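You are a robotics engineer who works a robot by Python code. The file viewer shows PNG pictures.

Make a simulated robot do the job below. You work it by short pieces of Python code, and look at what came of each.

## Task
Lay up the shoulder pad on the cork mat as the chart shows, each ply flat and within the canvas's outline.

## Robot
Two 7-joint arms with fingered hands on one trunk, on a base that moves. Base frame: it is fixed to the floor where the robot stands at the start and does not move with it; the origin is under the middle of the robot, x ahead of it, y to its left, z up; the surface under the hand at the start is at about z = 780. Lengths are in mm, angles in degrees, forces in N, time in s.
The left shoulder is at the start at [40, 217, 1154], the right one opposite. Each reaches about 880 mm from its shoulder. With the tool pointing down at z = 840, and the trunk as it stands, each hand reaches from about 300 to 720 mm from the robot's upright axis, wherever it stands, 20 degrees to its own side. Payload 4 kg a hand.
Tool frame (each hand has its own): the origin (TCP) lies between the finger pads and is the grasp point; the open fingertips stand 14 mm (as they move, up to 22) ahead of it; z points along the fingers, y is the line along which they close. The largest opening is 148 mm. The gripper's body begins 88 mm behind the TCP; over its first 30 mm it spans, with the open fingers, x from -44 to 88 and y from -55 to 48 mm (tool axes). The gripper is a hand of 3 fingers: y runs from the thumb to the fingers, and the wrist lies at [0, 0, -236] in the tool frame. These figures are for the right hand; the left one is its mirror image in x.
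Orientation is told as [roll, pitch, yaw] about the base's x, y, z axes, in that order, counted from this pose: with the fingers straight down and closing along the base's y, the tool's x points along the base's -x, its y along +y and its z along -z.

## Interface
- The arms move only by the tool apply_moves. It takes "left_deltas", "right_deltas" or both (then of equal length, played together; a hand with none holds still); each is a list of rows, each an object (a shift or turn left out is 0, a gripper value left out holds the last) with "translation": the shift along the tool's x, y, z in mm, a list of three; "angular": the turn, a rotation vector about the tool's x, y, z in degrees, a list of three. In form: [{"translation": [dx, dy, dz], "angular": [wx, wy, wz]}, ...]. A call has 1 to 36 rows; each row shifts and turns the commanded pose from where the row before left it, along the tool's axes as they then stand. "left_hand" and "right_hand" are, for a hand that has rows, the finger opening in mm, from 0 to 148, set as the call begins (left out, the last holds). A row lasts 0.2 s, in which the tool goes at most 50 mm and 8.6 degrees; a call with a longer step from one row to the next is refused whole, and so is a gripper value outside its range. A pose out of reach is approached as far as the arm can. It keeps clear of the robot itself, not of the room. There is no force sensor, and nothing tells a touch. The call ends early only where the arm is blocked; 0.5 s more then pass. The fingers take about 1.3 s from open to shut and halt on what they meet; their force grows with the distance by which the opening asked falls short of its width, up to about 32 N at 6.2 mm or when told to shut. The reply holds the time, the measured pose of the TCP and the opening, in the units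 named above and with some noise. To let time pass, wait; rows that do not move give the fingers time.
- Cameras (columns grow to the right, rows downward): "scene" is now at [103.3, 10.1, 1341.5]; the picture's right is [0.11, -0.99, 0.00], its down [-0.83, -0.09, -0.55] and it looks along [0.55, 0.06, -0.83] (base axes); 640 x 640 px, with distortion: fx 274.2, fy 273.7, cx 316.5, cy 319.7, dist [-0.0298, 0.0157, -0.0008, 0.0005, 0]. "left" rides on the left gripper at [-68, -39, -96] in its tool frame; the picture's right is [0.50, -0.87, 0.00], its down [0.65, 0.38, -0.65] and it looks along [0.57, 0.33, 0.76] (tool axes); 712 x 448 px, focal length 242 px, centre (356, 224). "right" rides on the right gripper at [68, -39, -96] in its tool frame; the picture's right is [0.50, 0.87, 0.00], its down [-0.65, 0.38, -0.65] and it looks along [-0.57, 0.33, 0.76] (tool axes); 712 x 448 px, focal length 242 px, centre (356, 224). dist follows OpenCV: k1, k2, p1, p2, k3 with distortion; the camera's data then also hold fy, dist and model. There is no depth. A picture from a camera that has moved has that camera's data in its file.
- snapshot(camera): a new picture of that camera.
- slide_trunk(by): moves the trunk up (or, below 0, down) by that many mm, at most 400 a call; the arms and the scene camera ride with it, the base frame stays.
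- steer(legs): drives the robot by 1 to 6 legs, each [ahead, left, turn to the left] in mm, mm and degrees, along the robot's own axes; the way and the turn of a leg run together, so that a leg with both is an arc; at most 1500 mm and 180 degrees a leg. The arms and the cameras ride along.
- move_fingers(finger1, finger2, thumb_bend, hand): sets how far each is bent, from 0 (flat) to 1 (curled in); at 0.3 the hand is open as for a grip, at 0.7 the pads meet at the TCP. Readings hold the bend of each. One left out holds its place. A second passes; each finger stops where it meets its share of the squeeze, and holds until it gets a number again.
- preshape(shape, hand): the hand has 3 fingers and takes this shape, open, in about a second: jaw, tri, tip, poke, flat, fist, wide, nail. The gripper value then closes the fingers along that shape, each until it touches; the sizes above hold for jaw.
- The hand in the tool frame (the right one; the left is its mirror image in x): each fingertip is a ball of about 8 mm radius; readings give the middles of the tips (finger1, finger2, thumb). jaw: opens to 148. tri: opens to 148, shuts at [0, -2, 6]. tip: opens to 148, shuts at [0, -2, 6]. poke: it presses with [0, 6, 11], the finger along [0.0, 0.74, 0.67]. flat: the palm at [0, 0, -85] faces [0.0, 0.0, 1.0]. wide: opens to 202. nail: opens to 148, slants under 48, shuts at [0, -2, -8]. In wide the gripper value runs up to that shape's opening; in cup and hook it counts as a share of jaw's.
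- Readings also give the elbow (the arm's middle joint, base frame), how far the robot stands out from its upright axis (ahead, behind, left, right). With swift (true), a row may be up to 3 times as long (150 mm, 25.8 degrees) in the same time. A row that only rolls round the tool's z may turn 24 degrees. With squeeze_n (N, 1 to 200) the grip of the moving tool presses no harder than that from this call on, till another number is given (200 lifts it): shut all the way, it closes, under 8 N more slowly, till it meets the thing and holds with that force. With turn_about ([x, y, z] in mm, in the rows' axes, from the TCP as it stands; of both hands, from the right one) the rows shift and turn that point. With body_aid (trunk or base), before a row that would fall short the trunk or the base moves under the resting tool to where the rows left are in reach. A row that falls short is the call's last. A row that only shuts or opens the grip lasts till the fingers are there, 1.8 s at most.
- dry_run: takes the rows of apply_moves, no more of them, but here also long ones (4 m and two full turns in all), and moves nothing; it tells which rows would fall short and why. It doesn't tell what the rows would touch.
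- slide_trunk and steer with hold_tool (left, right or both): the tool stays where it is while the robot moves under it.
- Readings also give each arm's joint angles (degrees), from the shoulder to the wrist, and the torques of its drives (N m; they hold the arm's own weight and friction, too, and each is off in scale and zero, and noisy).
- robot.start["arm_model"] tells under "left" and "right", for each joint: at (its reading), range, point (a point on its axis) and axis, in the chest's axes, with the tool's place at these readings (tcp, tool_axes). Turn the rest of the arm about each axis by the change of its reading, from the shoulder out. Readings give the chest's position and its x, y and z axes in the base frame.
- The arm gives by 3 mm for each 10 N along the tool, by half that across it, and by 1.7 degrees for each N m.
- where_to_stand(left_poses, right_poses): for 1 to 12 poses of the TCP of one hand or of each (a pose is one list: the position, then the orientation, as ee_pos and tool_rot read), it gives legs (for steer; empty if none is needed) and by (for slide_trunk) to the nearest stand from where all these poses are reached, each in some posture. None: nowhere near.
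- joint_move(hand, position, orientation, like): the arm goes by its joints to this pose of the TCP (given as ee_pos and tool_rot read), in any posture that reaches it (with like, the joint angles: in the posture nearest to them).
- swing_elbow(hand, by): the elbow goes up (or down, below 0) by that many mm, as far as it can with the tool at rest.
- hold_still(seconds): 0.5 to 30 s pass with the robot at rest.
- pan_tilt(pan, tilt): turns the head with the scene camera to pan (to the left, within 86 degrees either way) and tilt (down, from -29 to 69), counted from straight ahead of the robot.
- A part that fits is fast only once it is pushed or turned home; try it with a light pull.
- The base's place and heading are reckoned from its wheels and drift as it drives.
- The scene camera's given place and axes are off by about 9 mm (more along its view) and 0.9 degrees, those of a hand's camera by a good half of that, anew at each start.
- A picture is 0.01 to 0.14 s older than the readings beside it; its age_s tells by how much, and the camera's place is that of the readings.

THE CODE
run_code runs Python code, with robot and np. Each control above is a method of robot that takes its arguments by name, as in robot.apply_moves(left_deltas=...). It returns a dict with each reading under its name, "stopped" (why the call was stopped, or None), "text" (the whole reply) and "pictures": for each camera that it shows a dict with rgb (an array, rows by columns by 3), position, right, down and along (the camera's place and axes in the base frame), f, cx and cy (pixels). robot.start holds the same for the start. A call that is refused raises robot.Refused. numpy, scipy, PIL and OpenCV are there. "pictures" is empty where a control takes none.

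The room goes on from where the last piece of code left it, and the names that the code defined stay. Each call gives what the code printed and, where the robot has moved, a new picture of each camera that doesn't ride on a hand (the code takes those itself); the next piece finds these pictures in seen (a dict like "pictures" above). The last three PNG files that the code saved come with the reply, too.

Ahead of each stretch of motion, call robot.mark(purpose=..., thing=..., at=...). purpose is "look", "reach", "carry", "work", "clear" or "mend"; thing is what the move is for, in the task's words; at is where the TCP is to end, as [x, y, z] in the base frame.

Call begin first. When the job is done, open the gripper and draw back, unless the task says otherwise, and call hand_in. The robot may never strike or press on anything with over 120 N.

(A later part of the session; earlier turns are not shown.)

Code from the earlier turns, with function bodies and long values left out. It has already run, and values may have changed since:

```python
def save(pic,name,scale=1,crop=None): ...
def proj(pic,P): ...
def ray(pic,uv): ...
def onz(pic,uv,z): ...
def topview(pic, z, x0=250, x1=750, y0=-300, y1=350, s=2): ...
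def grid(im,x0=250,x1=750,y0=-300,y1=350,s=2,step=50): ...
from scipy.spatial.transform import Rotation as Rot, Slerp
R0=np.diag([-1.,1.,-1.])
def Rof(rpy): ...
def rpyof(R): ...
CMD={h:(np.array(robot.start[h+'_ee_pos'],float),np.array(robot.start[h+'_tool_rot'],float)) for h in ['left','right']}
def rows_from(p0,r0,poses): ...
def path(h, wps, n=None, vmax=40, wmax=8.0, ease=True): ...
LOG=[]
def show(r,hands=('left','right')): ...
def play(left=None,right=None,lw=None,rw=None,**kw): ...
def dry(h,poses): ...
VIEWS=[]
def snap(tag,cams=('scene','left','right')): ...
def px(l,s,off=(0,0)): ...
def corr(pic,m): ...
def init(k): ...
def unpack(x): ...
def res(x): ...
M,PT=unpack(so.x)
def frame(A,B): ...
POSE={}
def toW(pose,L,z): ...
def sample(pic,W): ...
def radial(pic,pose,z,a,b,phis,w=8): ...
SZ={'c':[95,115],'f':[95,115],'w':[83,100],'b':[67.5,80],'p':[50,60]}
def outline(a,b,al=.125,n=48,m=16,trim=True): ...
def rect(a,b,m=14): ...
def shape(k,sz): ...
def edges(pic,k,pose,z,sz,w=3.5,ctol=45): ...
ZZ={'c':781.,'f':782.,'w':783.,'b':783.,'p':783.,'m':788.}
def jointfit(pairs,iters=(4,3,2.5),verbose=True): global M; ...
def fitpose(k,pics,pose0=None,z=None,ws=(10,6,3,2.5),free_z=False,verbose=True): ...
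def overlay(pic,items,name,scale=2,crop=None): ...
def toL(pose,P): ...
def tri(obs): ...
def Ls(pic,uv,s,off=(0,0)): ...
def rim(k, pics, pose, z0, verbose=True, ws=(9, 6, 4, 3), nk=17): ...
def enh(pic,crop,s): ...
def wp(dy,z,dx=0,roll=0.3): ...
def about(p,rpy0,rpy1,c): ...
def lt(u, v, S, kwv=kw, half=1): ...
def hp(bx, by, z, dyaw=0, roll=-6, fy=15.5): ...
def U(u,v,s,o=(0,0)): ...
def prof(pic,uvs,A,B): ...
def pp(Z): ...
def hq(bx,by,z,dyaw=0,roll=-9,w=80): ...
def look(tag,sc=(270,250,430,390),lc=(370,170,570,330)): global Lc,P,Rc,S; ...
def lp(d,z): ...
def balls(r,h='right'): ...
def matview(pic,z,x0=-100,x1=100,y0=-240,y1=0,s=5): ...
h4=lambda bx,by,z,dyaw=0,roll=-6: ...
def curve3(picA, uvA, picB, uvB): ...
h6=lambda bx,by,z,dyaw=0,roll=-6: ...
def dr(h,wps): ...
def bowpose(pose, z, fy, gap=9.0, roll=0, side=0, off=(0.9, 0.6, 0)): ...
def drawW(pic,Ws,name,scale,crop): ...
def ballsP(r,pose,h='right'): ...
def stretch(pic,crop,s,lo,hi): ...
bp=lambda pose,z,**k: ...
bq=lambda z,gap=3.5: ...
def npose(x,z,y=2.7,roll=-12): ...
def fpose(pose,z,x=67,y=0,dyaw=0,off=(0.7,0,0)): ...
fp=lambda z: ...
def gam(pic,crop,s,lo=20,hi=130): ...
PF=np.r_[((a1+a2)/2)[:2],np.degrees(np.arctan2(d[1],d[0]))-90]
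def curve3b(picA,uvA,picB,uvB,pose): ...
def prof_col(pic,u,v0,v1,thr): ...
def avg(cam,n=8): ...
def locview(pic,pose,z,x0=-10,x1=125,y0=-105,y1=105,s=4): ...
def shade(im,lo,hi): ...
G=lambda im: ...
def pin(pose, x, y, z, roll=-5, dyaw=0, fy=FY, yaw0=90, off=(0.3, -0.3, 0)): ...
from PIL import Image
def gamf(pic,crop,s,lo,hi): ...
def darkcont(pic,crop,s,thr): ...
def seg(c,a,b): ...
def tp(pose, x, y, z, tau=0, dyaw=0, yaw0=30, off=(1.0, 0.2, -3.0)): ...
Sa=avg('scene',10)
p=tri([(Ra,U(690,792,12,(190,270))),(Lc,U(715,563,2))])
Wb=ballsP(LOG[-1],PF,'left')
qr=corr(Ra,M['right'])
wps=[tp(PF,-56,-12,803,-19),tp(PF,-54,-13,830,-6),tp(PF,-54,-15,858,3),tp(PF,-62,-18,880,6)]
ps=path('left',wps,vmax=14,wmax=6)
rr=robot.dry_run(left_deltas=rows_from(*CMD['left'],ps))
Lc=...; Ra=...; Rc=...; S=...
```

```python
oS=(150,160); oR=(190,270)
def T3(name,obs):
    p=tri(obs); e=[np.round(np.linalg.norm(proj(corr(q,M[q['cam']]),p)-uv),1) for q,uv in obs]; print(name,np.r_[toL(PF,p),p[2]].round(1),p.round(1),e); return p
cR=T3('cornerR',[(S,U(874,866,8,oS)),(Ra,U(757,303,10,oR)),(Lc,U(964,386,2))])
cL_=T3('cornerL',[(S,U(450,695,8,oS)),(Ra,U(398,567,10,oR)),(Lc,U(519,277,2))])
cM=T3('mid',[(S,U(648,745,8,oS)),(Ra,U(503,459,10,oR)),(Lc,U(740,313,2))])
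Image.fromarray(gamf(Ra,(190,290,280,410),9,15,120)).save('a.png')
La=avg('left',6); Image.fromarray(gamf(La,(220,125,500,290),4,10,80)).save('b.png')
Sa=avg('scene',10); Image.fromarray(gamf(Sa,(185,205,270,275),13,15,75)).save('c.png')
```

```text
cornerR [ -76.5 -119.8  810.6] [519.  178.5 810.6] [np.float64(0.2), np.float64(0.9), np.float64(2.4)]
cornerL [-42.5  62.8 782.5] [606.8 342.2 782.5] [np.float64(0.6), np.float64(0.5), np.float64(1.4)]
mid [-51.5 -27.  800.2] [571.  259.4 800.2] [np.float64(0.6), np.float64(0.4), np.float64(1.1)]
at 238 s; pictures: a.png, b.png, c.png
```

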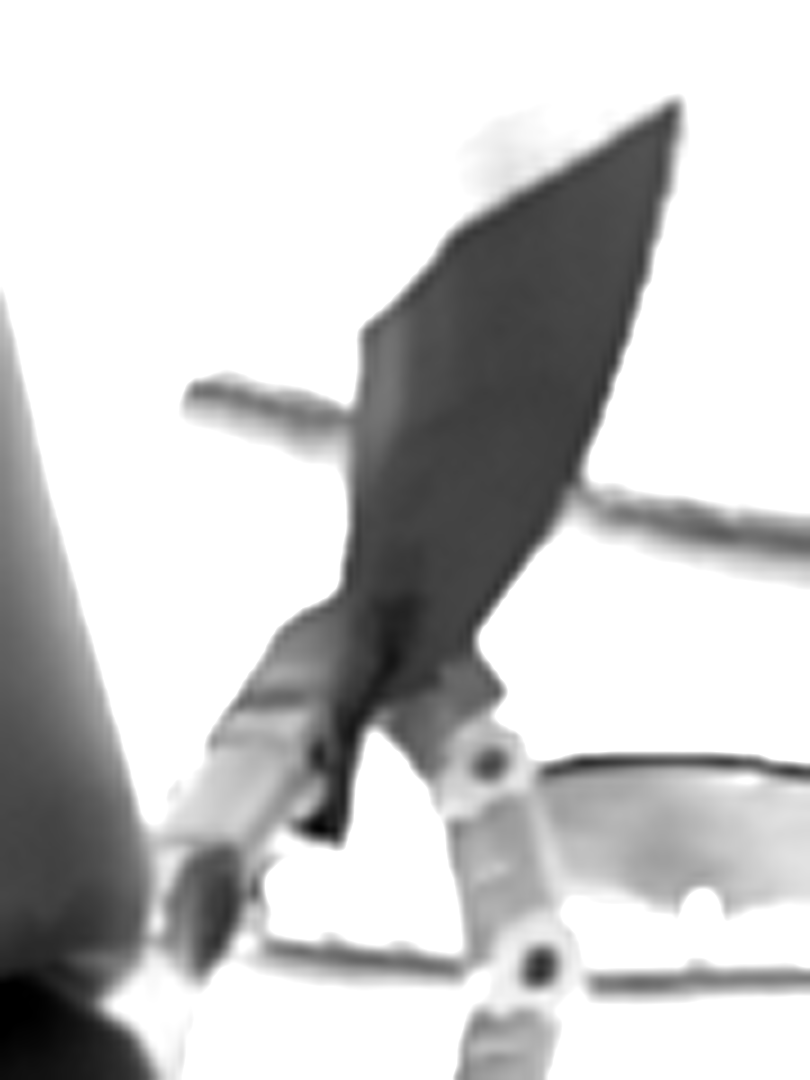

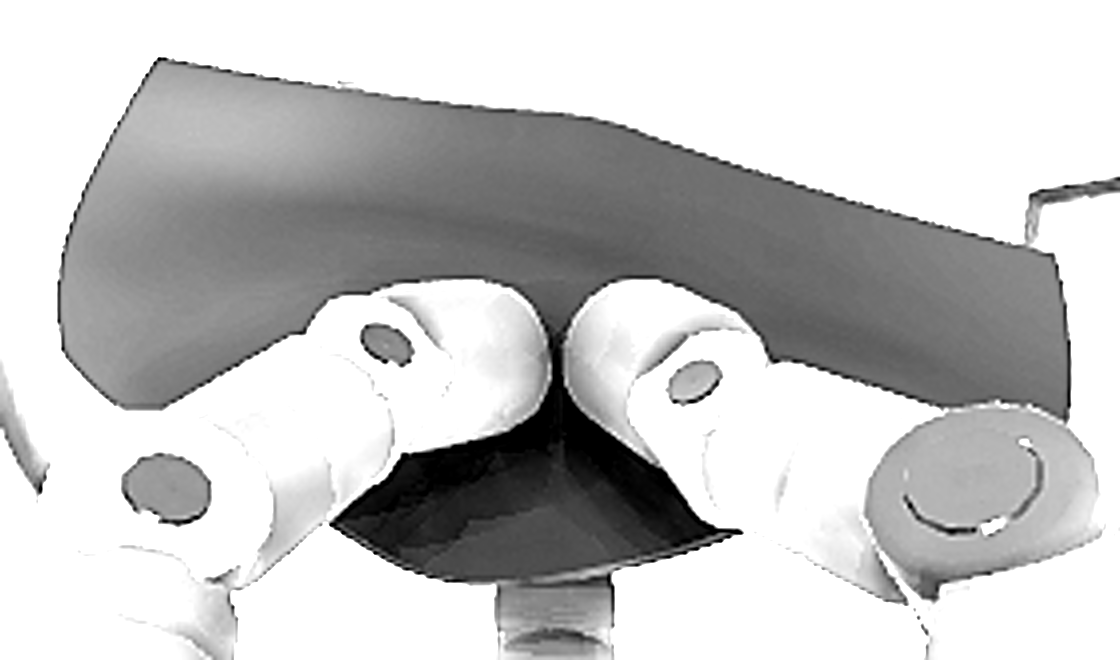

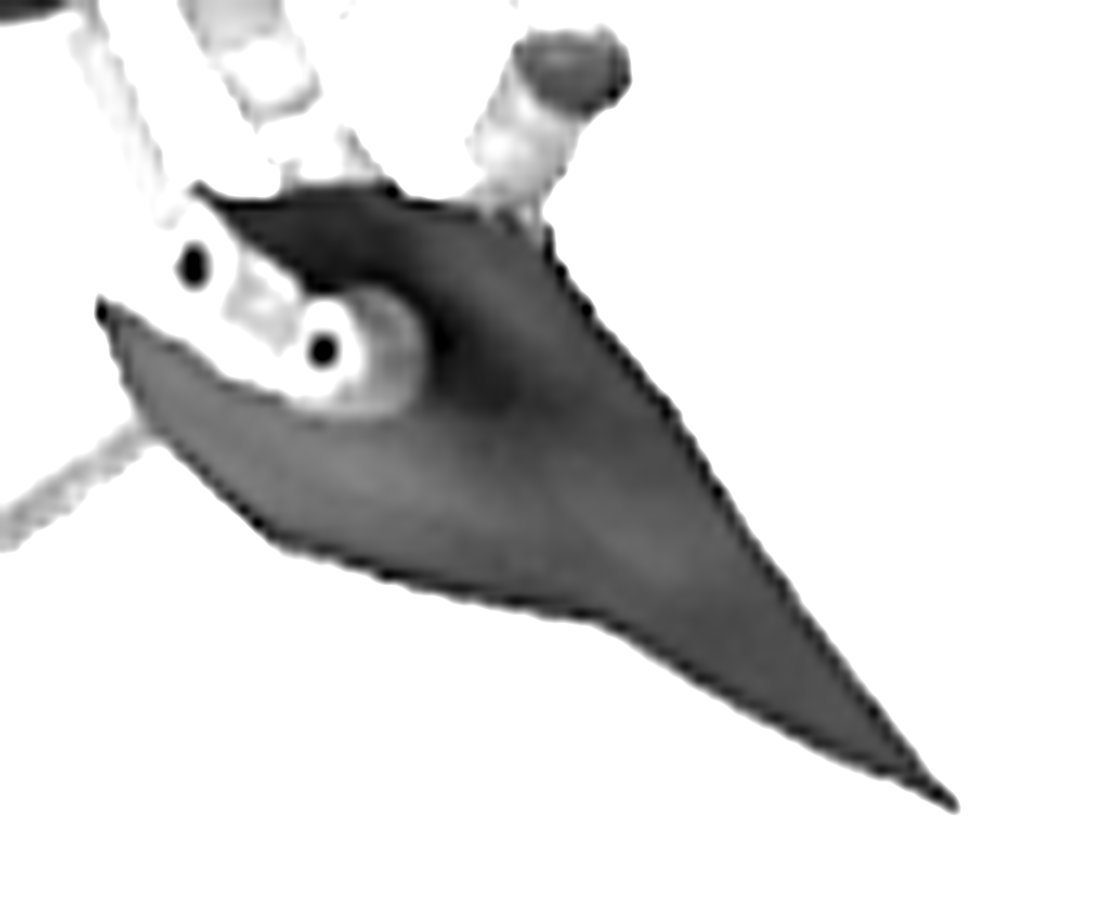

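```python
T3('apex',[(Ra,U(338,845,9,(190,290))),(La,U(500,582,4,(220,125)))])
T3('apex2',[(Ra,U(338,845,9,(190,290))),(Sa,U(195,185,13,(185,205)))])
T3('apex3',[(La,U(500,582,4,(220,125))),(Sa,U(195,185,13,(185,205)))])
A=[U(*p,13,(185,205)) for p in [(958,810),(870,695),(780,570),(715,470),(672,405),(600,320),(548,255),(480,207),(390,190),(300,192),(230,202),(195,185)]]
B=[U(*p,9,(190,290)) for p in [(682,98),(665,215),(640,315),(607,415),(578,480),(545,540),(510,585),(478,635),(440,670),(405,697),(365,725),(350,785),(340,845)]]
print(np.round(curve3b(Sa,A,Ra,B,PF),1))
A=[U(*p,4,(220,125)) for p in [(159,58),(122,128),(88,195),(66,250),(58,300),(63,348),(90,378),(122,408)]]
B=[U(*p,13,(185,205)) for p in [(275,542),(215,488),(150,425),(122,365),(98,298)]]
print(np.round(curve3b(La,A,Sa,B,PF),1))
```

```text
apex [-71.4 -12.2 903.8] [556.5 279.5 903.8] [np.float64(0.7), np.float64(2.1)]
apex2 [-72.    8.9 898.4] [562.4 299.8 898.4] [np.float64(0.8), np.float64(0.5)]
apex3 [-77.5  -6.6 905.2] [552.3 286.6 905.2] [np.float64(13.8), np.float64(3.6)]
[[ -76.3 -119.2  813.2    0.4]
 [ -80.8 -110.4  840.8    0.1]
 [ -81.4  -99.2  864.5    0. ]
 [ -78.5  -89.   879.3    0.1]
 [ -75.6  -81.4  887.5    0.1]
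 [ -69.3  -65.8  894.4    0.1]
 [ -64.8  -54.8  900.3    0.1]
 [ -67.3  -46.3  908.5    0.1]
 [ -69.1  -30.6  908.3    1.1]
 [ -70.6  -12.6  903.7    1.4]
 [ -72.2    2.   898.7    0.1]
 [ -71.6    9.   899.5    4.4]]
[[-42.2  63.3 783.8   0. ]
 [-49.9  65.2 804.7   0.1]
 [-55.6  65.6 824.1   0. ]
 [-57.5  62.4 842.8   0. ]
 [-60.3  59.4 854.9   2.1]
 [-65.2  57.3 861.4   7.3]
 [-68.4  52.6 864.9   6.7]
 [-71.7  47.3 868.2   5.4]]
at 238 s; pictures: none, as the robot has not moved
```

```python
qs=corr(S,M['scene'])
b0=onz(qs,[305,245.5],783)[0]; b1=onz(qs,[425.5,254.5],783)[0]; print(b0,b1)
e=(b1-b0)/np.linalg.norm(b1-b0); d=ray(qs,[308,150])[0]; t=((b0-qs['position'])@e)/(d@e); T0=qs['position']+t*d; print('top left',T0)
old=[v for v in VIEWS if v['cam']=='scene' and v['position'][2]>1320]; print(len(old),old[-1]['tag'],old[-1]['position'],S['position'])
save(old[-1],'a.png',6,(280,150,440,300)); save(S,'b.png',6,(280,130,440,280))
for k in 'cwbp': print(k,POSE[k],SZ[k],ZZ[k])
```

```text
[634.17  88.42 783.  ] [ 633.51 -214.77  783.  ]
top left [731.76  88.2  968.71]
74 s79 [ 104.3    8.7 1341.6] [ 103.6    8.9 1252. ]
c [364.26  72.33  -7.17] [np.float64(95.5401472523863), np.float64(115.02262671594127)] 791.9
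w [372.76  74.4   -5.51] [np.float64(83.08512113072631), np.float64(99.01349291065534)] 784.739105982882
b [370.14  74.11  -6.85] [np.float64(67.60668266333563), np.float64(77.6482316447518)] 784.8486091445202
p [368.63  74.7  -10.48] [np.float64(50.15147845427773), np.float64(58.073869918519016)] 785.4704461441723
at 238 s; pictures: a.png, b.png
```

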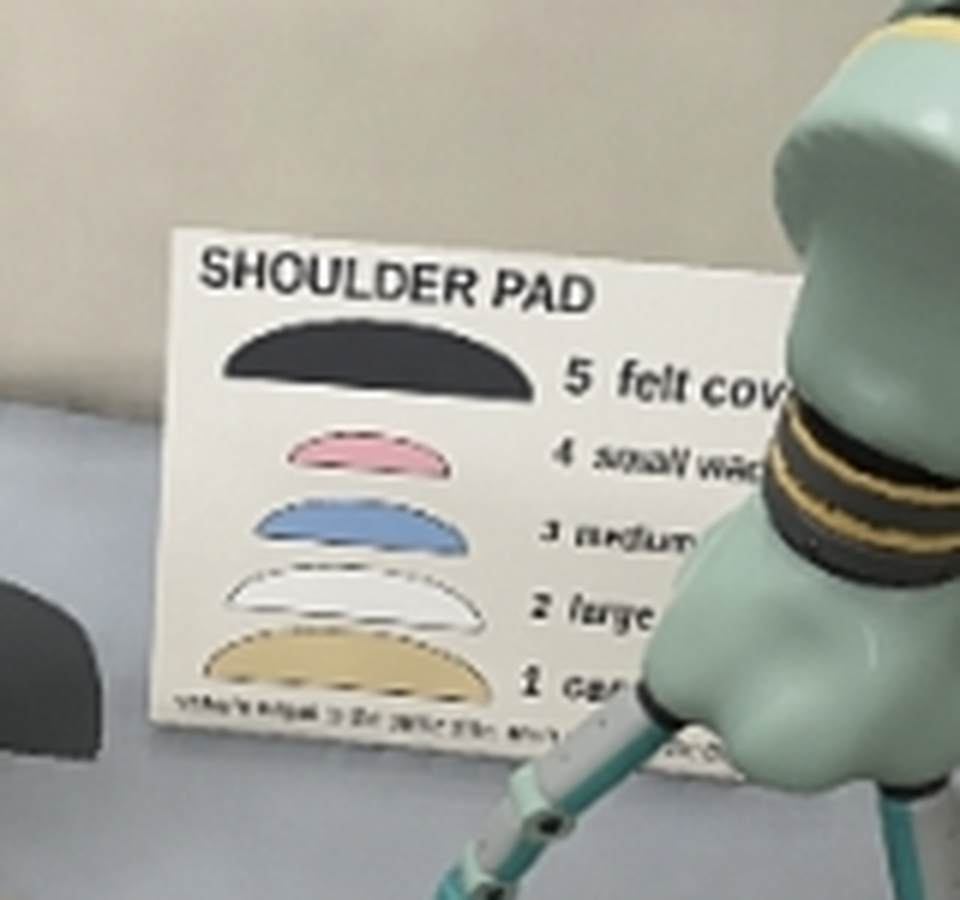

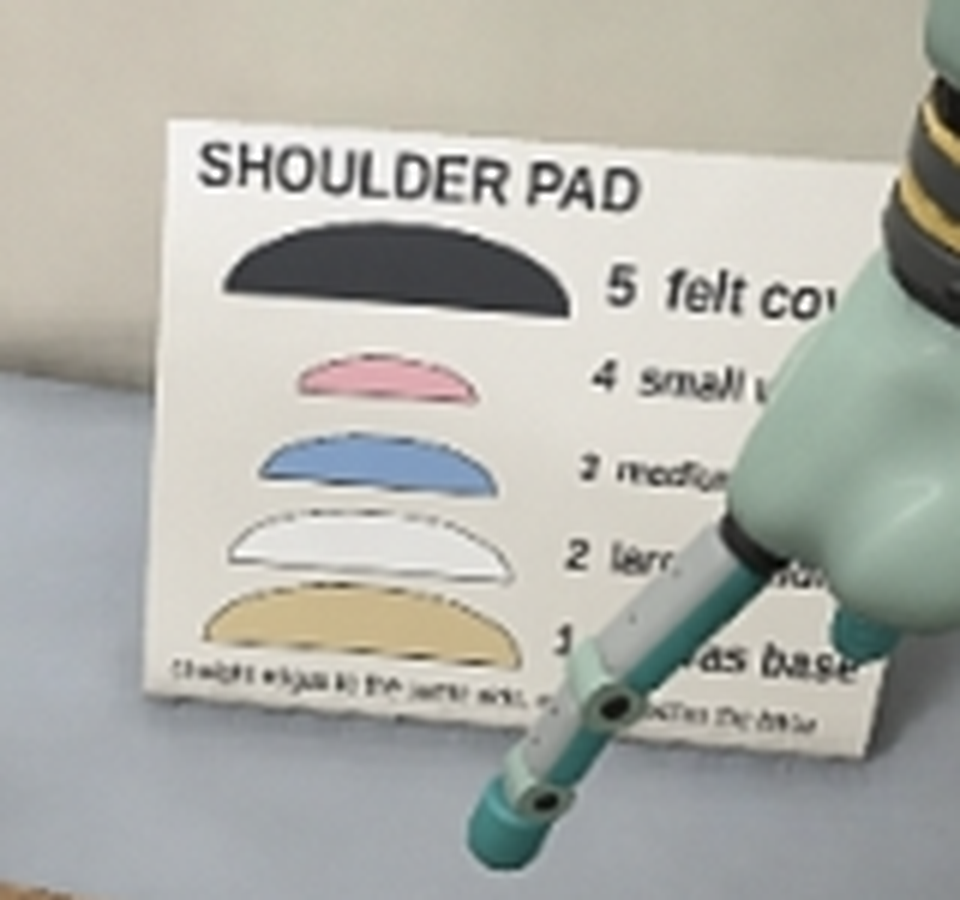

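```python
pc=fitpose('c',[S,Rc,Lc],POSE['c'],791.9); pc2=fitpose('c',[S,Rc],POSE['c'],791.9); pc3=fitpose('c',[S],POSE['c'],791.9); pc4=fitpose('c',[Lc],POSE['c'],791.9)
rd=LOG[-1]; Rt=Rof(rd['left_tool_rot']); Pt=np.array(rd['left_ee_pos'])
def feltframe(cL,cM,cR,pinch):
    ey=(cL-cR)/np.linalg.norm(cL-cR); o=(cL+cR)/2; o=o+.5*((cM-o)-((cM-o)@ey)*ey)
    ex=pinch-o; off=ex@ey; ex=ex-off*ey; L=np.linalg.norm(ex); ex/=L
    return o,np.c_[ex,ey,np.cross(ex,ey)],L,off
pinch=Pt+Rt@np.array([2.0,1.0,6.0])
o,F,L,off=feltframe(cL_,cM,cR,pinch); print(o,L,off); FT=Rt.T@F; OT=Rt.T@(o-Pt); print(np.round(FT,3),OT.round(1))
PC=np.array(POSE['c'],float)
def Rc_(a): return Rot.from_euler('z',a,degrees=True).as_matrix()
def holdpose(xe,ye,ze,phi,dyaw=0,off=(0.4,0.3,-2.8)):
    # felt rigid in the hand, its straight edge's middle at canvas-local (xe,ye,ze), sloping up to the pinch by phi
    Fw=Rc_(PC[2]+dyaw)@Rot.from_euler('y',-phi,degrees=True).as_matrix(); Rw=Fw@FT.T
    return (toW(PC,[xe,ye],ze)-Rw@OT+np.array(off),Rot.from_matrix(Rw@R0.T).as_euler('xyz',degrees=True))
for phi in (35,40,45):
    H=holdpose(-2,0,845,phi); print(phi,np.round(H[0]),np.round(H[1],1),'wrist',np.round(H[0]+Rof(H[1])@[0,0,-236]),'cam',np.round(H[0]+Rof(H[1])@[-68,-39,-96]))
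    dr('left',[holdpose(110,170,835,88),holdpose(40,70,850,62),H,holdpose(2,0,806,phi)])
```

```text
c pose [364.48  72.25  -7.37] z 791.9 n [22, 30, 37] mad px 0.3 p90 0.99
c pose [364.56  72.81  -7.3 ] z 791.9 n [21, 30] mad px 0.17 p90 0.49
c pose [364.89  72.84  -7.22] z 791.9 n [17] mad px 0.18 p90 0.68
c pose [366.22  92.31 -40.61] z 791.9 n [20] mad px 0.47 p90 1.37
[566.37 258.84 798.54] 81.88927534383878 -3.477912102773517
[[-0.1  -0.63  0.77]
 [ 0.14  0.76  0.64]
 [-0.99  0.17  0.01]] [ 7.9 -7.5 87.3]
35 [435.  60. 891.] [47.1 35.1 43. ] wrist [ 620.   -3. 1022.] cam [557.  41. 882.]
15 every row is in reach | left fingertips at the last pose, as now bent (base frame): [[437.0, 69.0, 849.0], [426.0, 59.0, 859.0], [435.0, 53.0, 845.0]]
40 [430.  60. 897.] [42.5 31.8 40.5] wrist [ 604.   -1. 1045.] cam [553.  42. 899.]
14 every row is in reach | left fingertips at the last pose, as now bent (base frame): [[433.0, 69.0, 856.0], [421.0, 60.0, 864.0], [431.0, 53.0, 851.0]]
45 [425.  61. 903.] [38.3 28.4 38.4] wrist [ 585.    1. 1066.] cam [547.  43. 915.]
13 every row is in reach | left fingertips at the last pose, as now bent (base frame): [[429.0, 70.0, 861.0], [416.0, 61.0, 869.0], [427.0, 54.0, 857.0]]
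at 238 s; pictures: scene
```

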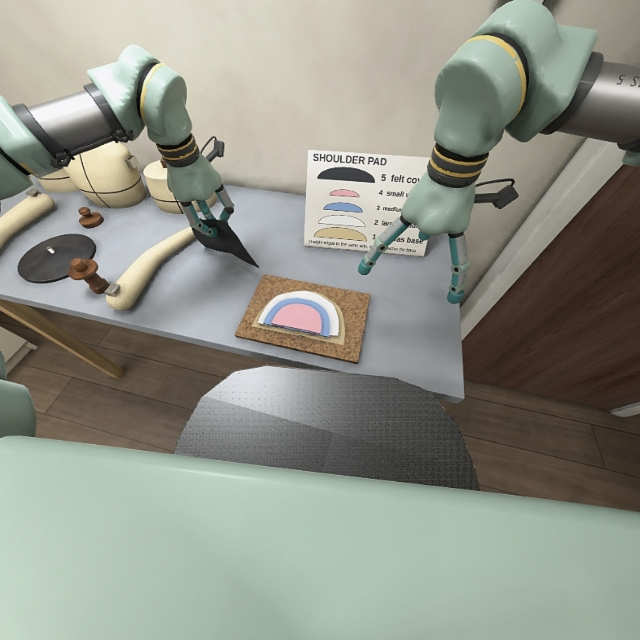

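```python
PC=np.array([364.5,72.6,-7.3]); POSE['c']=PC.copy()
wps=[holdpose(165,198,832,93,-15),holdpose(75,100,852,68,-5),holdpose(-2,0,845,40)]
ps=path('left',wps,vmax=28,wmax=6); print(len(ps))
rr=robot.dry_run(left_deltas=rows_from(*CMD['left'],ps)); print(rr['text'][:300])
if rr['text'].startswith('every'):
    robot.mark(purpose='carry',thing='felt cover',at=[float(v) for v in wps[-1][0]])
    r=robot.move_fingers(hand='left',finger1=0.705,finger2=0.705,thumb_bend=0.705); print(r['left_bend'],r['left_fingertips'],r['left_width'])
    r=play(left=ps); show(r,('left',)); ballsP(r,PC,'left')
    P=snap('C0'); S,Lc,Rc=P['scene'],P['left'],P['right']
    save(S,'b.png',6,(210,210,390,380)); save(Lc,'c.png',2); save(Rc,'a.png',5,(240,170,460,360))
```

```text
13
every row is in reach
left fingertips at the last pose, as now bent (base frame): [[429.0, 70.0, 895.0], [417.0, 60.0, 903.0], [427.0, 54.0, 890.0]]
[0.69, 0.68, 0.7] [[-7.7, 3.9, 6.3], [9.3, 6.2, 7.1], [-0.7, -8.5, 6.8]] 0.8
t 243.1 stopped None base [-1.5, -2.1, -0.2] chest [6.4, -0.7, 1063.5]
left [430.7, 60.3, 900.3] [42.3, 32.0, 40.6] cmd [430.6  60.5 897. ] [42.5 31.8 40.4] w 0.7 bend [0.69, 0.68, 0.7] tips [[-7.7, 3.9, 6.3], [9.3, 6.2, 7.1], [-0.3, -8.8, 5.6]]
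   q [102.9, -1.8, -124.7, 55.5, -100.6, 155.8, -79.9] tq [21.73, 1.3, 4.63, -1.58, 0.33, 0.41, 0.0] elbow [397.2, 178.4, 1129.8]
balls [[65.6, 5.0, 894.5], [54.6, -3.8, 904.3], [65.9, -9.4, 891.6]]
at 243 s; pictures: scene, b.png, c.png, a.png
```

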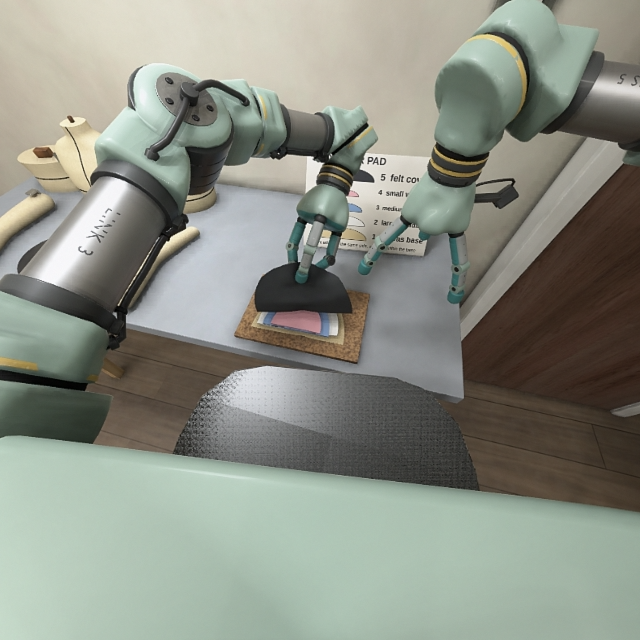

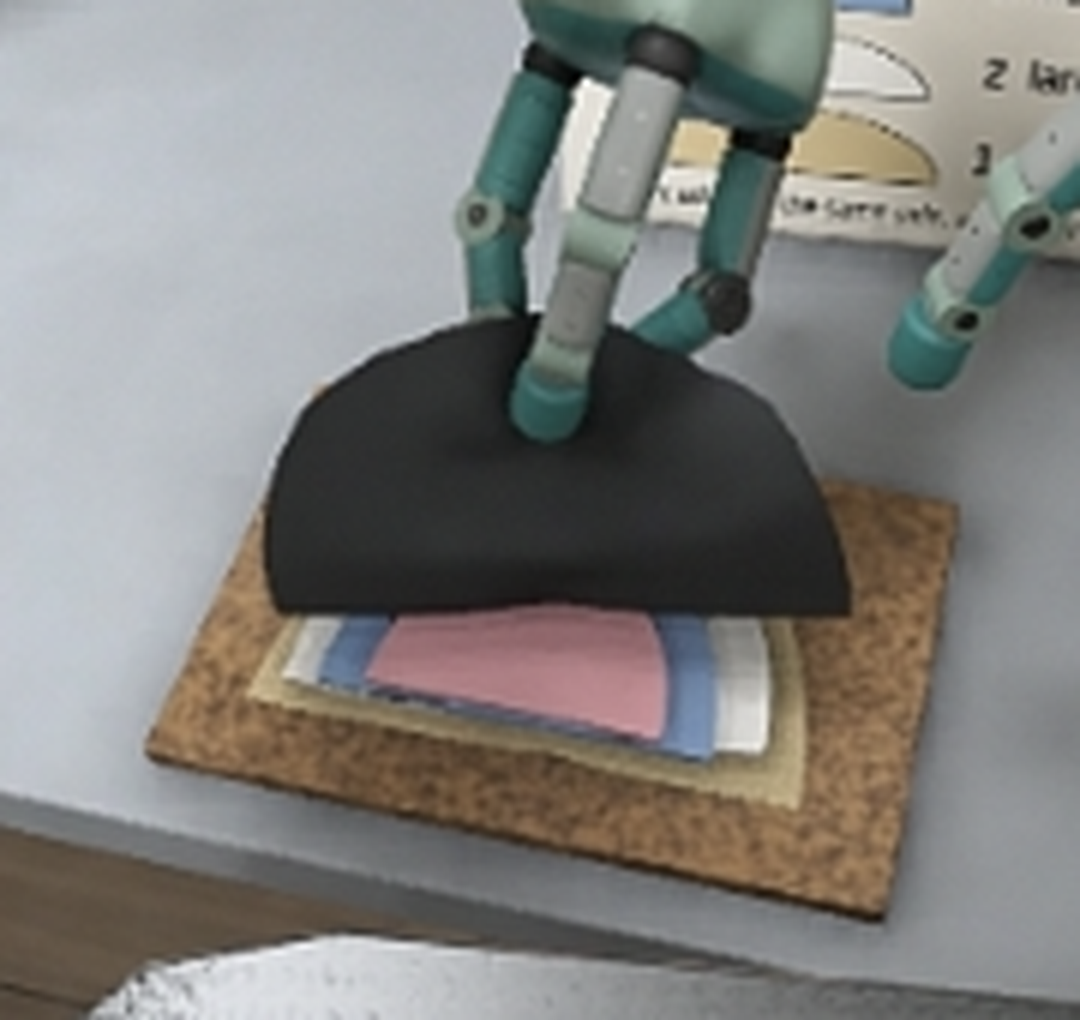

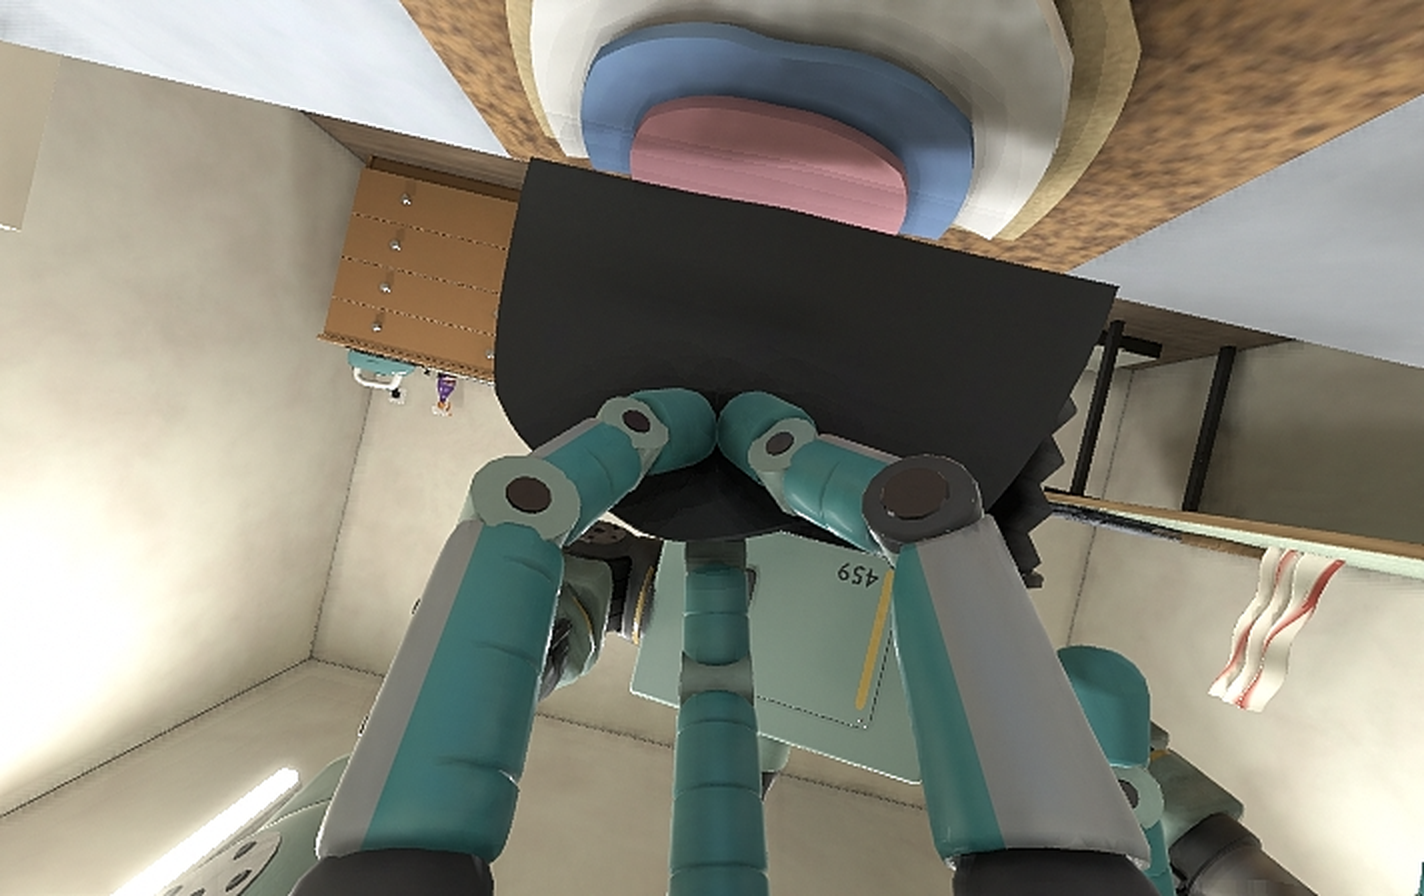

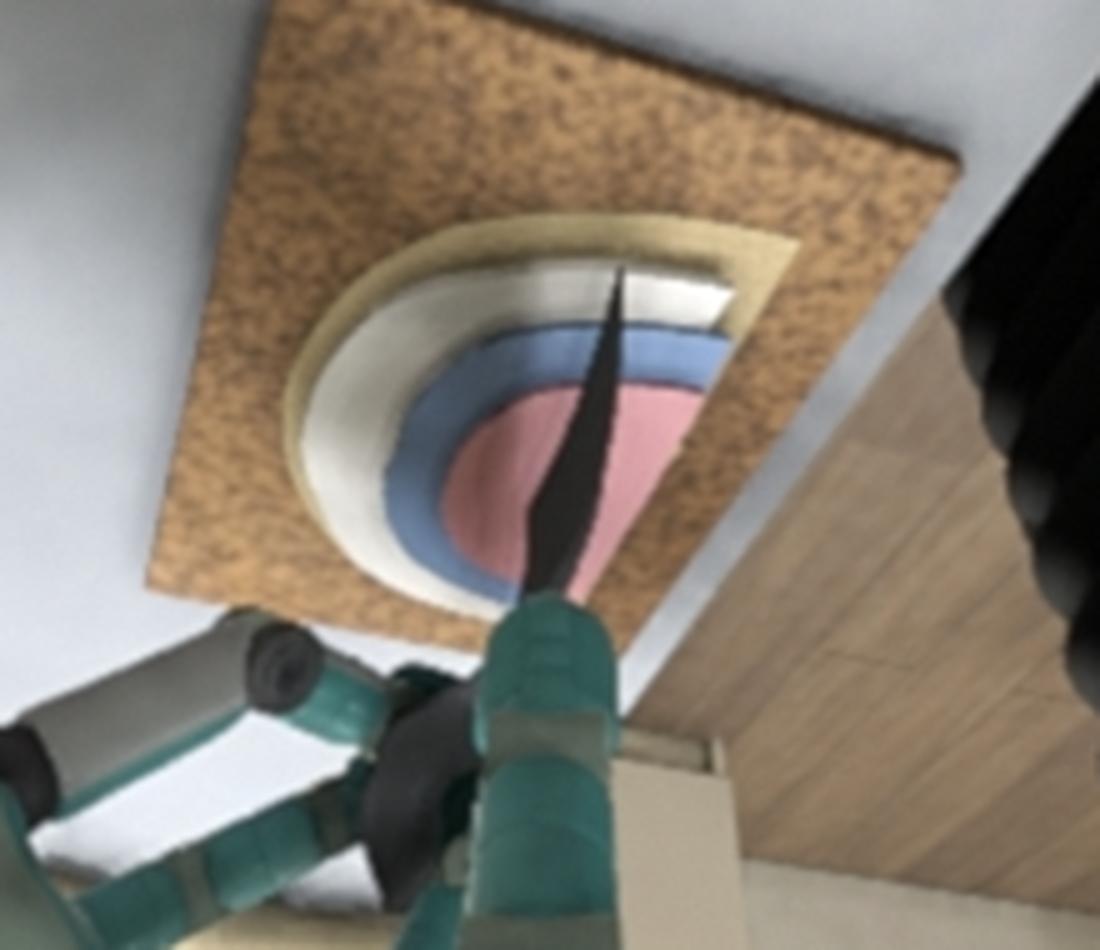

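```python
oS=(210,210); oR=(240,170)
def T3(name,obs,pose=None):
    pose=PC if pose is None else pose
    p=tri(obs); e=[float(np.round(np.linalg.norm(proj(corr(q,M[q['cam']]),p)-uv),1)) for q,uv in obs]; print(name,np.r_[toL(pose,p),p[2]].round(1),p.round(1),e); return p
cR=T3('cornerR',[(S,U(851,615,6,oS)),(Rc,U(622,262,5,oR)),(Lc,U(1119,286,2))])
T3('cornerR SL',[(S,U(851,615,6,oS)),(Lc,U(1119,286,2))])
cL_=T3('cornerL',[(S,U(279,613,6,oS)),(Lc,U(530,157,2))])
cM=T3('mid',[(S,U(560,603,6,oS)),(Lc,U(787,209,2))])
print(curve3b(Lc,[U(*p,2) for p in [(530,157),(600,172),(660,184),(720,197),(787,209),(860,227),(940,246),(1030,266),(1119,286)]],S,[U(*p,6,oS) for p in [(279,613),(350,614),(420,614),(490,609),(560,603),(630,610),(700,615),(780,615),(851,615)]],PC).round(1))
# check of the left camera here: corners of the plies and canvas
T3('white R corner',[(Lc,U(990,240,2)),(S,U(768,752,6,oS)),(Rc,U(735,293,5,oR))])
T3('canvas R corner',[(S,U(801,810,6,oS)),(Rc,U(802,241,5,oR))])
T3('pink R corner',[(S,U(664,738,6,oS)),(Rc,U(703,395,5,oR))])
T3('blue R corner',[(S,U(712,760,6,oS)),(Rc,U(735,340,5,oR))])
```

```text
cornerR [  55.1 -101.1  827. ] [406.3 -34.6 827. ] [0.9, 1.6, 6.3]
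cornerR SL [  56.7 -100.9  826.1] [407.9 -34.7 826.1] [1.0, 4.0]
cornerL [ 23.2  86.1 811.1] [398.5 155.  811.1] [0.4, 1.2]
mid [ 43.4  -6.6 819.3] [406.7  60.5 819.3] [0.7, 2.2]
[[  23.9   84.9  811.2    0.3]
 [  28.6   57.4  813.2    0.1]
 [  32.8   35.2  814.8    0.1]
 [  38.3   13.9  817.4    0.1]
 [  44.    -8.   819.3    0.4]
 [  45.4  -31.   820.5    0.2]
 [  48.1  -55.1  822.1    0.2]
 [  52.4  -80.1  824.2    0. ]
 [  57.5 -102.5  826.7    7.1]]
white R corner [ 14.8 -81.6 800.7] [368.8 -10.2 800.7] [3.2, 0.3, 1.5]
canvas R corner [  0.7 -95.1 792.1] [353.1 -21.8 792.1] [0.3, 0.5]
pink R corner [  9.  -47.8 806.1] [367.4  24.1 806.1] [0.4, 0.5]
blue R corner [  7.  -64.4 801. ] [363.3   7.8 801. ] [0.1, 0.1]
at 243 s; pictures: none, as the robot has not moved
```

```python
rd=LOG[-1]; Rt=Rof(rd['left_tool_rot']); Pt=np.array(rd['left_ee_pos']); RC=Rc_(PC[2])
n0=np.array([.866,.5,0]); n=RC.T@Rt@n0; print('pinch normal (canvas)',n.round(3),'slope',np.degrees(np.arccos(n[2])).round(1),'strike',np.degrees(np.arctan2(-n[1],-n[0])).round(1))
ax=RC.T@Rt@np.array([0,0,-1.]); h=np.cross([0,0,1],-n); h/=np.linalg.norm(h); up=np.cross(h,n); print('h',h.round(3),'up',up.round(3),'tool axis in plane (towards +y)',np.degrees(np.arctan2(ax@h,ax@up)).round(1))
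pinch=Pt+Rt@np.array([2.0,1.0,6.0]); pl=np.r_[toL(PC,pinch),pinch[2]]; print('pinch',pl.round(1))
a=np.r_[toL(PC,cL_),cL_[2]]; b=np.r_[toL(PC,cR),cR[2]]; ey=(a-b)/np.linalg.norm(a-b); print(np.linalg.norm(a-b),ey.round(3),'incl',np.degrees(np.arcsin(ey[2])).round(1),'yaw',np.degrees(np.arctan2(-ey[0],ey[1])).round(1))
m=(a+b)/2; print('pinch lateral offset from centre',((pl-m)@ey).round(1),'dist to mid',np.linalg.norm(pl-np.r_[toL(PC,cM),cM[2]]).round(1))
Sa=avg('scene',10); Image.fromarray(gamf(Sa,(245,255,360,325),10,15,75)).save('a.png')
Ra=avg('right',8); Image.fromarray(gamf(Ra,(280,210,400,380),6,15,110)).save('b.png')
La=avg('left',6); Image.fromarray(gamf(La,(235,60,570,290),4,20,60)).save('c.png')
```

```text
pinch normal (canvas) [-0.65 -0.17  0.74] slope 41.9 strike 14.3
h [-0.25  0.97  0.  ] up [0.72 0.18 0.67] tool axis in plane (towards +y) -20.1
pinch [ 61.2  -3.3 898.2]
190.4793202778973 [-0.17  0.98 -0.08] incl -4.8 yaw 9.7
pinch lateral offset from centre -6.2 dist to mid 80.9
at 243 s; pictures: a.png, b.png, c.png
```

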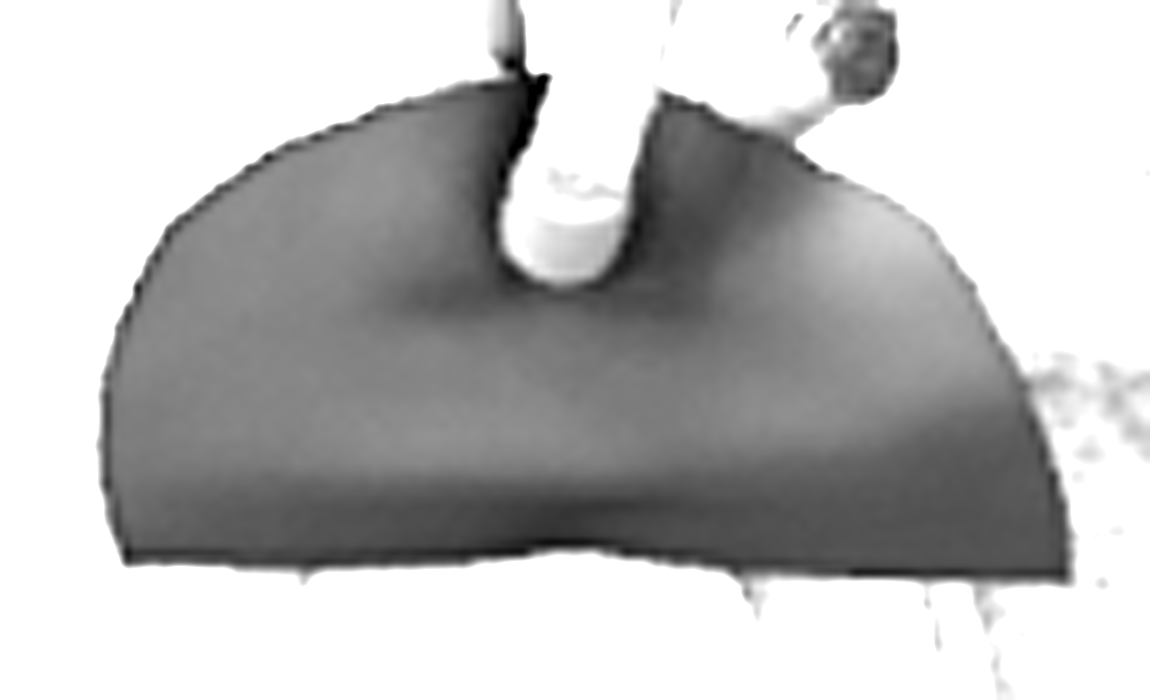

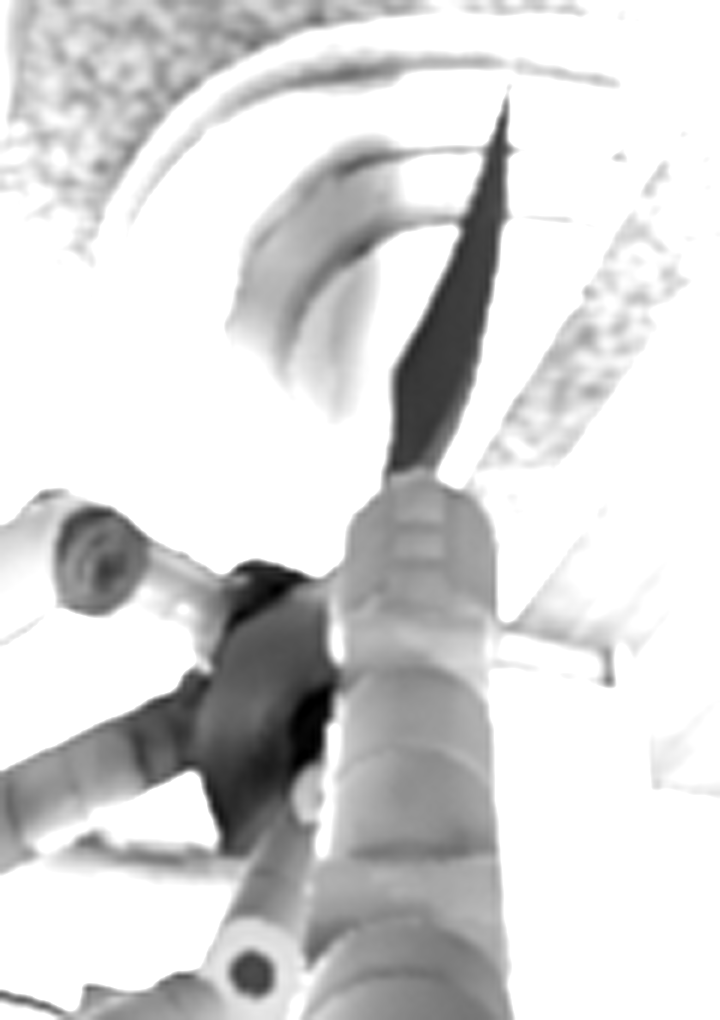

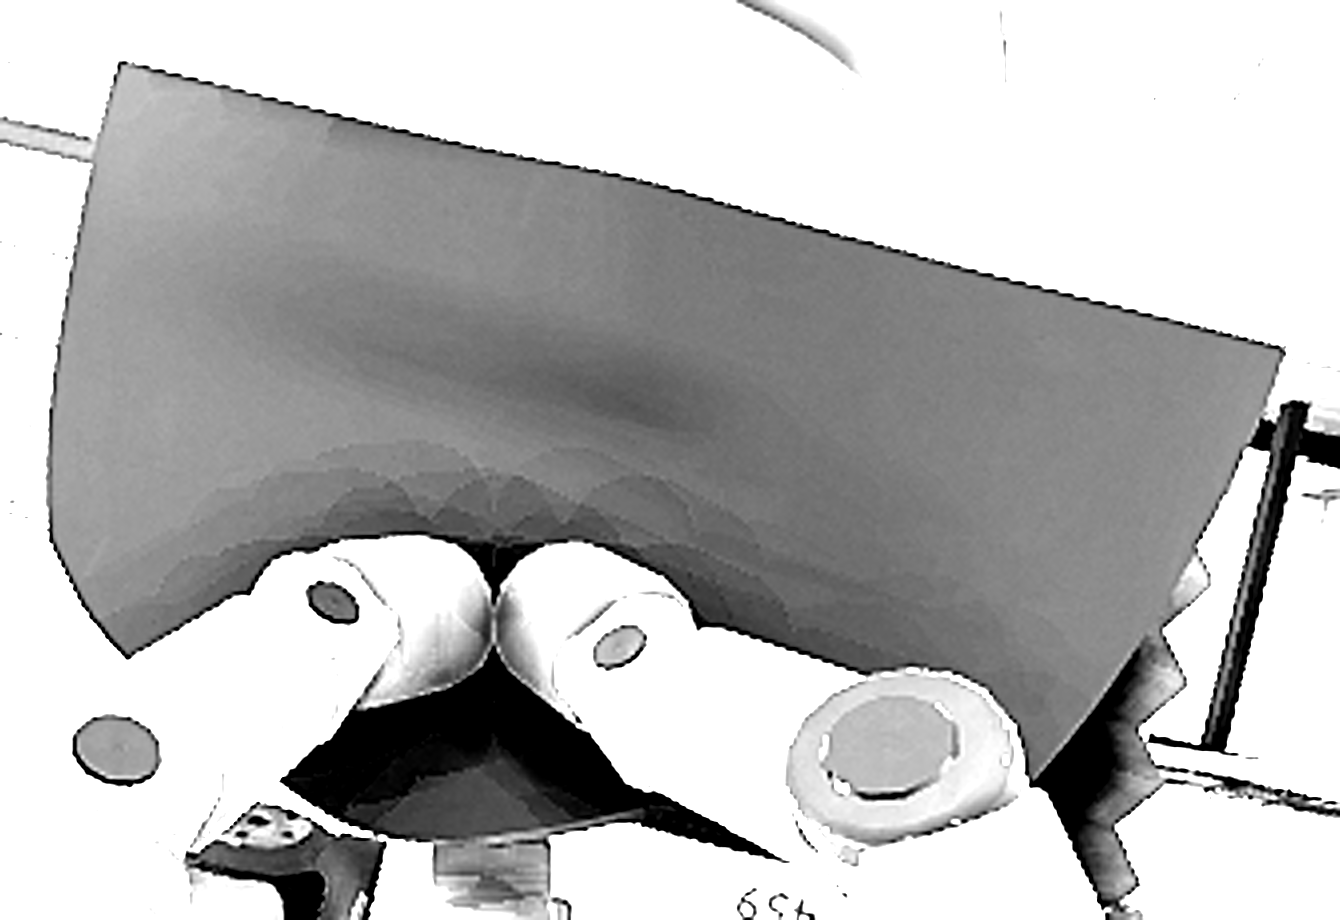

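```python
PT=np.array([2.0,1.0,6.0])
def ppose(x,y,z,psi,phi,rho,off=(0.0,0.2,-3.2)):
    # pinch point at canvas-local (x,y,z); pinch plane strike psi, slope phi; tool axis rho towards +y in that plane
    Fw=Rc_(PC[2]+psi)@Rot.from_euler('y',-phi,degrees=True).as_matrix()@Rc_(rho)
    n=np.array([.866025,.5,0]); ex=np.array([0,0,-1.]); Ft=np.c_[ex,np.cross(n,ex),n]; Rw=Fw@Ft.T
    return (toW(PC,[x,y],z)-Rw@PT+np.array(off),Rot.from_matrix(Rw@R0.T).as_euler('xyz',degrees=True))
print(ppose(61.2,-3.3,898.2,14.3,41.9,-20.1),CMD['left'])
wps=[ppose(40,-4.5,901,9,45,-22),ppose(15,-5.5,897,4.6,48,-24)]
ps=path('left',wps,vmax=14,wmax=4); print(len(ps))
H=wps[-1]; print('wrist',np.round(H[0]+Rof(H[1])@[0,0,-236]),'cam',np.round(H[0]+Rof(H[1])@[-68,-39,-96]))
dr('left',wps+[ppose(15,-5.5,872,4.6,48,-24),ppose(50,-5.5,850,4.6,48,-24),ppose(76,-5.5,823,4.6,48,-24),ppose(125,-5.5,823,4.6,48,-24)])
rr=robot.dry_run(left_deltas=rows_from(*CMD['left'],ps)); print(rr['text'][:300])
```

```text
(array([430.7 ,  60.53, 897.13]), array([42.31, 31.99, 40.62])) (array([430.6 ,  60.46, 896.96]), array([42.55, 31.82, 40.4 ]))
5
wrist [ 524.  -40. 1057.] cam [499.  19. 909.]
7 left hand would fall short: row 7 (row 7: joint 3, 6 at its end (1 is at the shoulder); short by 11.0 mm and 0.0 degrees; no clear posture reaches the last pose from here; it does with the base 100.0 mm ahead and 0.0 to the left; it does with the tool turned by [-7.0, -13.0, -2.0] degrees about the base axes; with body_aid the robot looks for a place from which the rows are in reach) | left fingertips at the last pose,
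every row is in reach
left fingertips at the last pose, as now bent (base frame): [[386.0, 72.0, 894.0], [371.0, 67.0, 902.0], [380.0, 58.0, 890.0]]
at 243 s; pictures: scene
```

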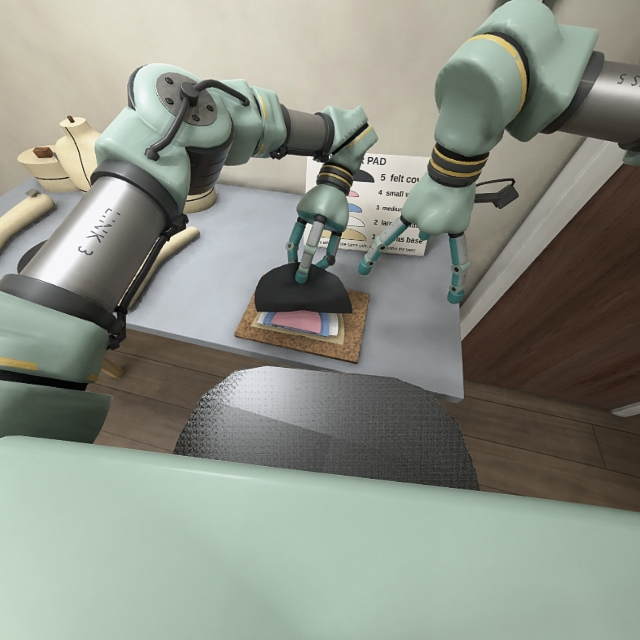

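```python
wps=[ppose(40,-4,909,8,48,-15),ppose(12,-5,910,2,54,-9)]
ps=path('left',wps,vmax=14,wmax=4); print(len(ps))
H=wps[-1]; print('wrist',np.round(H[0]+Rof(H[1])@[0,0,-236]),'cam',np.round(H[0]+Rof(H[1])@[-68,-39,-96]))
dr('left',wps+[ppose(12,-5,872,2,54,-9),ppose(50,-5,850,2,54,-9),ppose(76,-5,823,2,54,-9),ppose(125,-5,825,2,58,-9)])
rr=robot.dry_run(left_deltas=rows_from(*CMD['left'],ps)); print(rr['text'][:100])
if rr['text'].startswith('every'):
    robot.mark(purpose='carry',thing='felt cover',at=[float(v) for v in wps[-1][0]])
    r=play(left=ps); show(r,('left',)); ballsP(r,PC,'left')
    P=snap('C1'); S,Lc,Rc=P['scene'],P['left'],P['right']
    save(S,'b.png',6,(210,210,390,380)); save(Lc,'c.png',2); save(Rc,'a.png',5,(240,170,460,360))
```

```text
6
wrist [ 514.   16. 1099.] cam [498.  39. 941.]
9 every row is in reach | left fingertips at the last pose, as now bent (base frame): [[495.0, 58.0, 822.0], [480.0, 53.0, 829.0], [492.0, 43.0, 820.0]]
every row is in reach
left fingertips at the last pose, as now bent (base frame): [[382.0, 73.0, 906
t 245.7 stopped None base [-1.5, -2.1, -0.2] chest [6.2, -0.4, 1063.7]
left [379.8, 65.3, 912.9] [26.5, 26.6, 28.5] cmd [381.   65.  910.3] [26.8 26.5 28.2] w 0.7 bend [0.69, 0.68, 0.7] tips [[-7.7, 3.9, 6.3], [9.3, 6.2, 7.1], [-0.3, -8.8, 5.6]]
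   q [102.1, 13.3, -101.2, 87.4, -97.1, 132.4, -42.5] tq [20.4, -0.17, 6.41, -0.55, 0.35, 0.54, -0.1] elbow [394.5, 271.0, 1134.1]
balls [[16.6, 2.8, 906.0], [3.0, -4.0, 913.9], [16.2, -11.8, 904.8]]
at 246 s; pictures: scene, b.png, c.png, a.png
```

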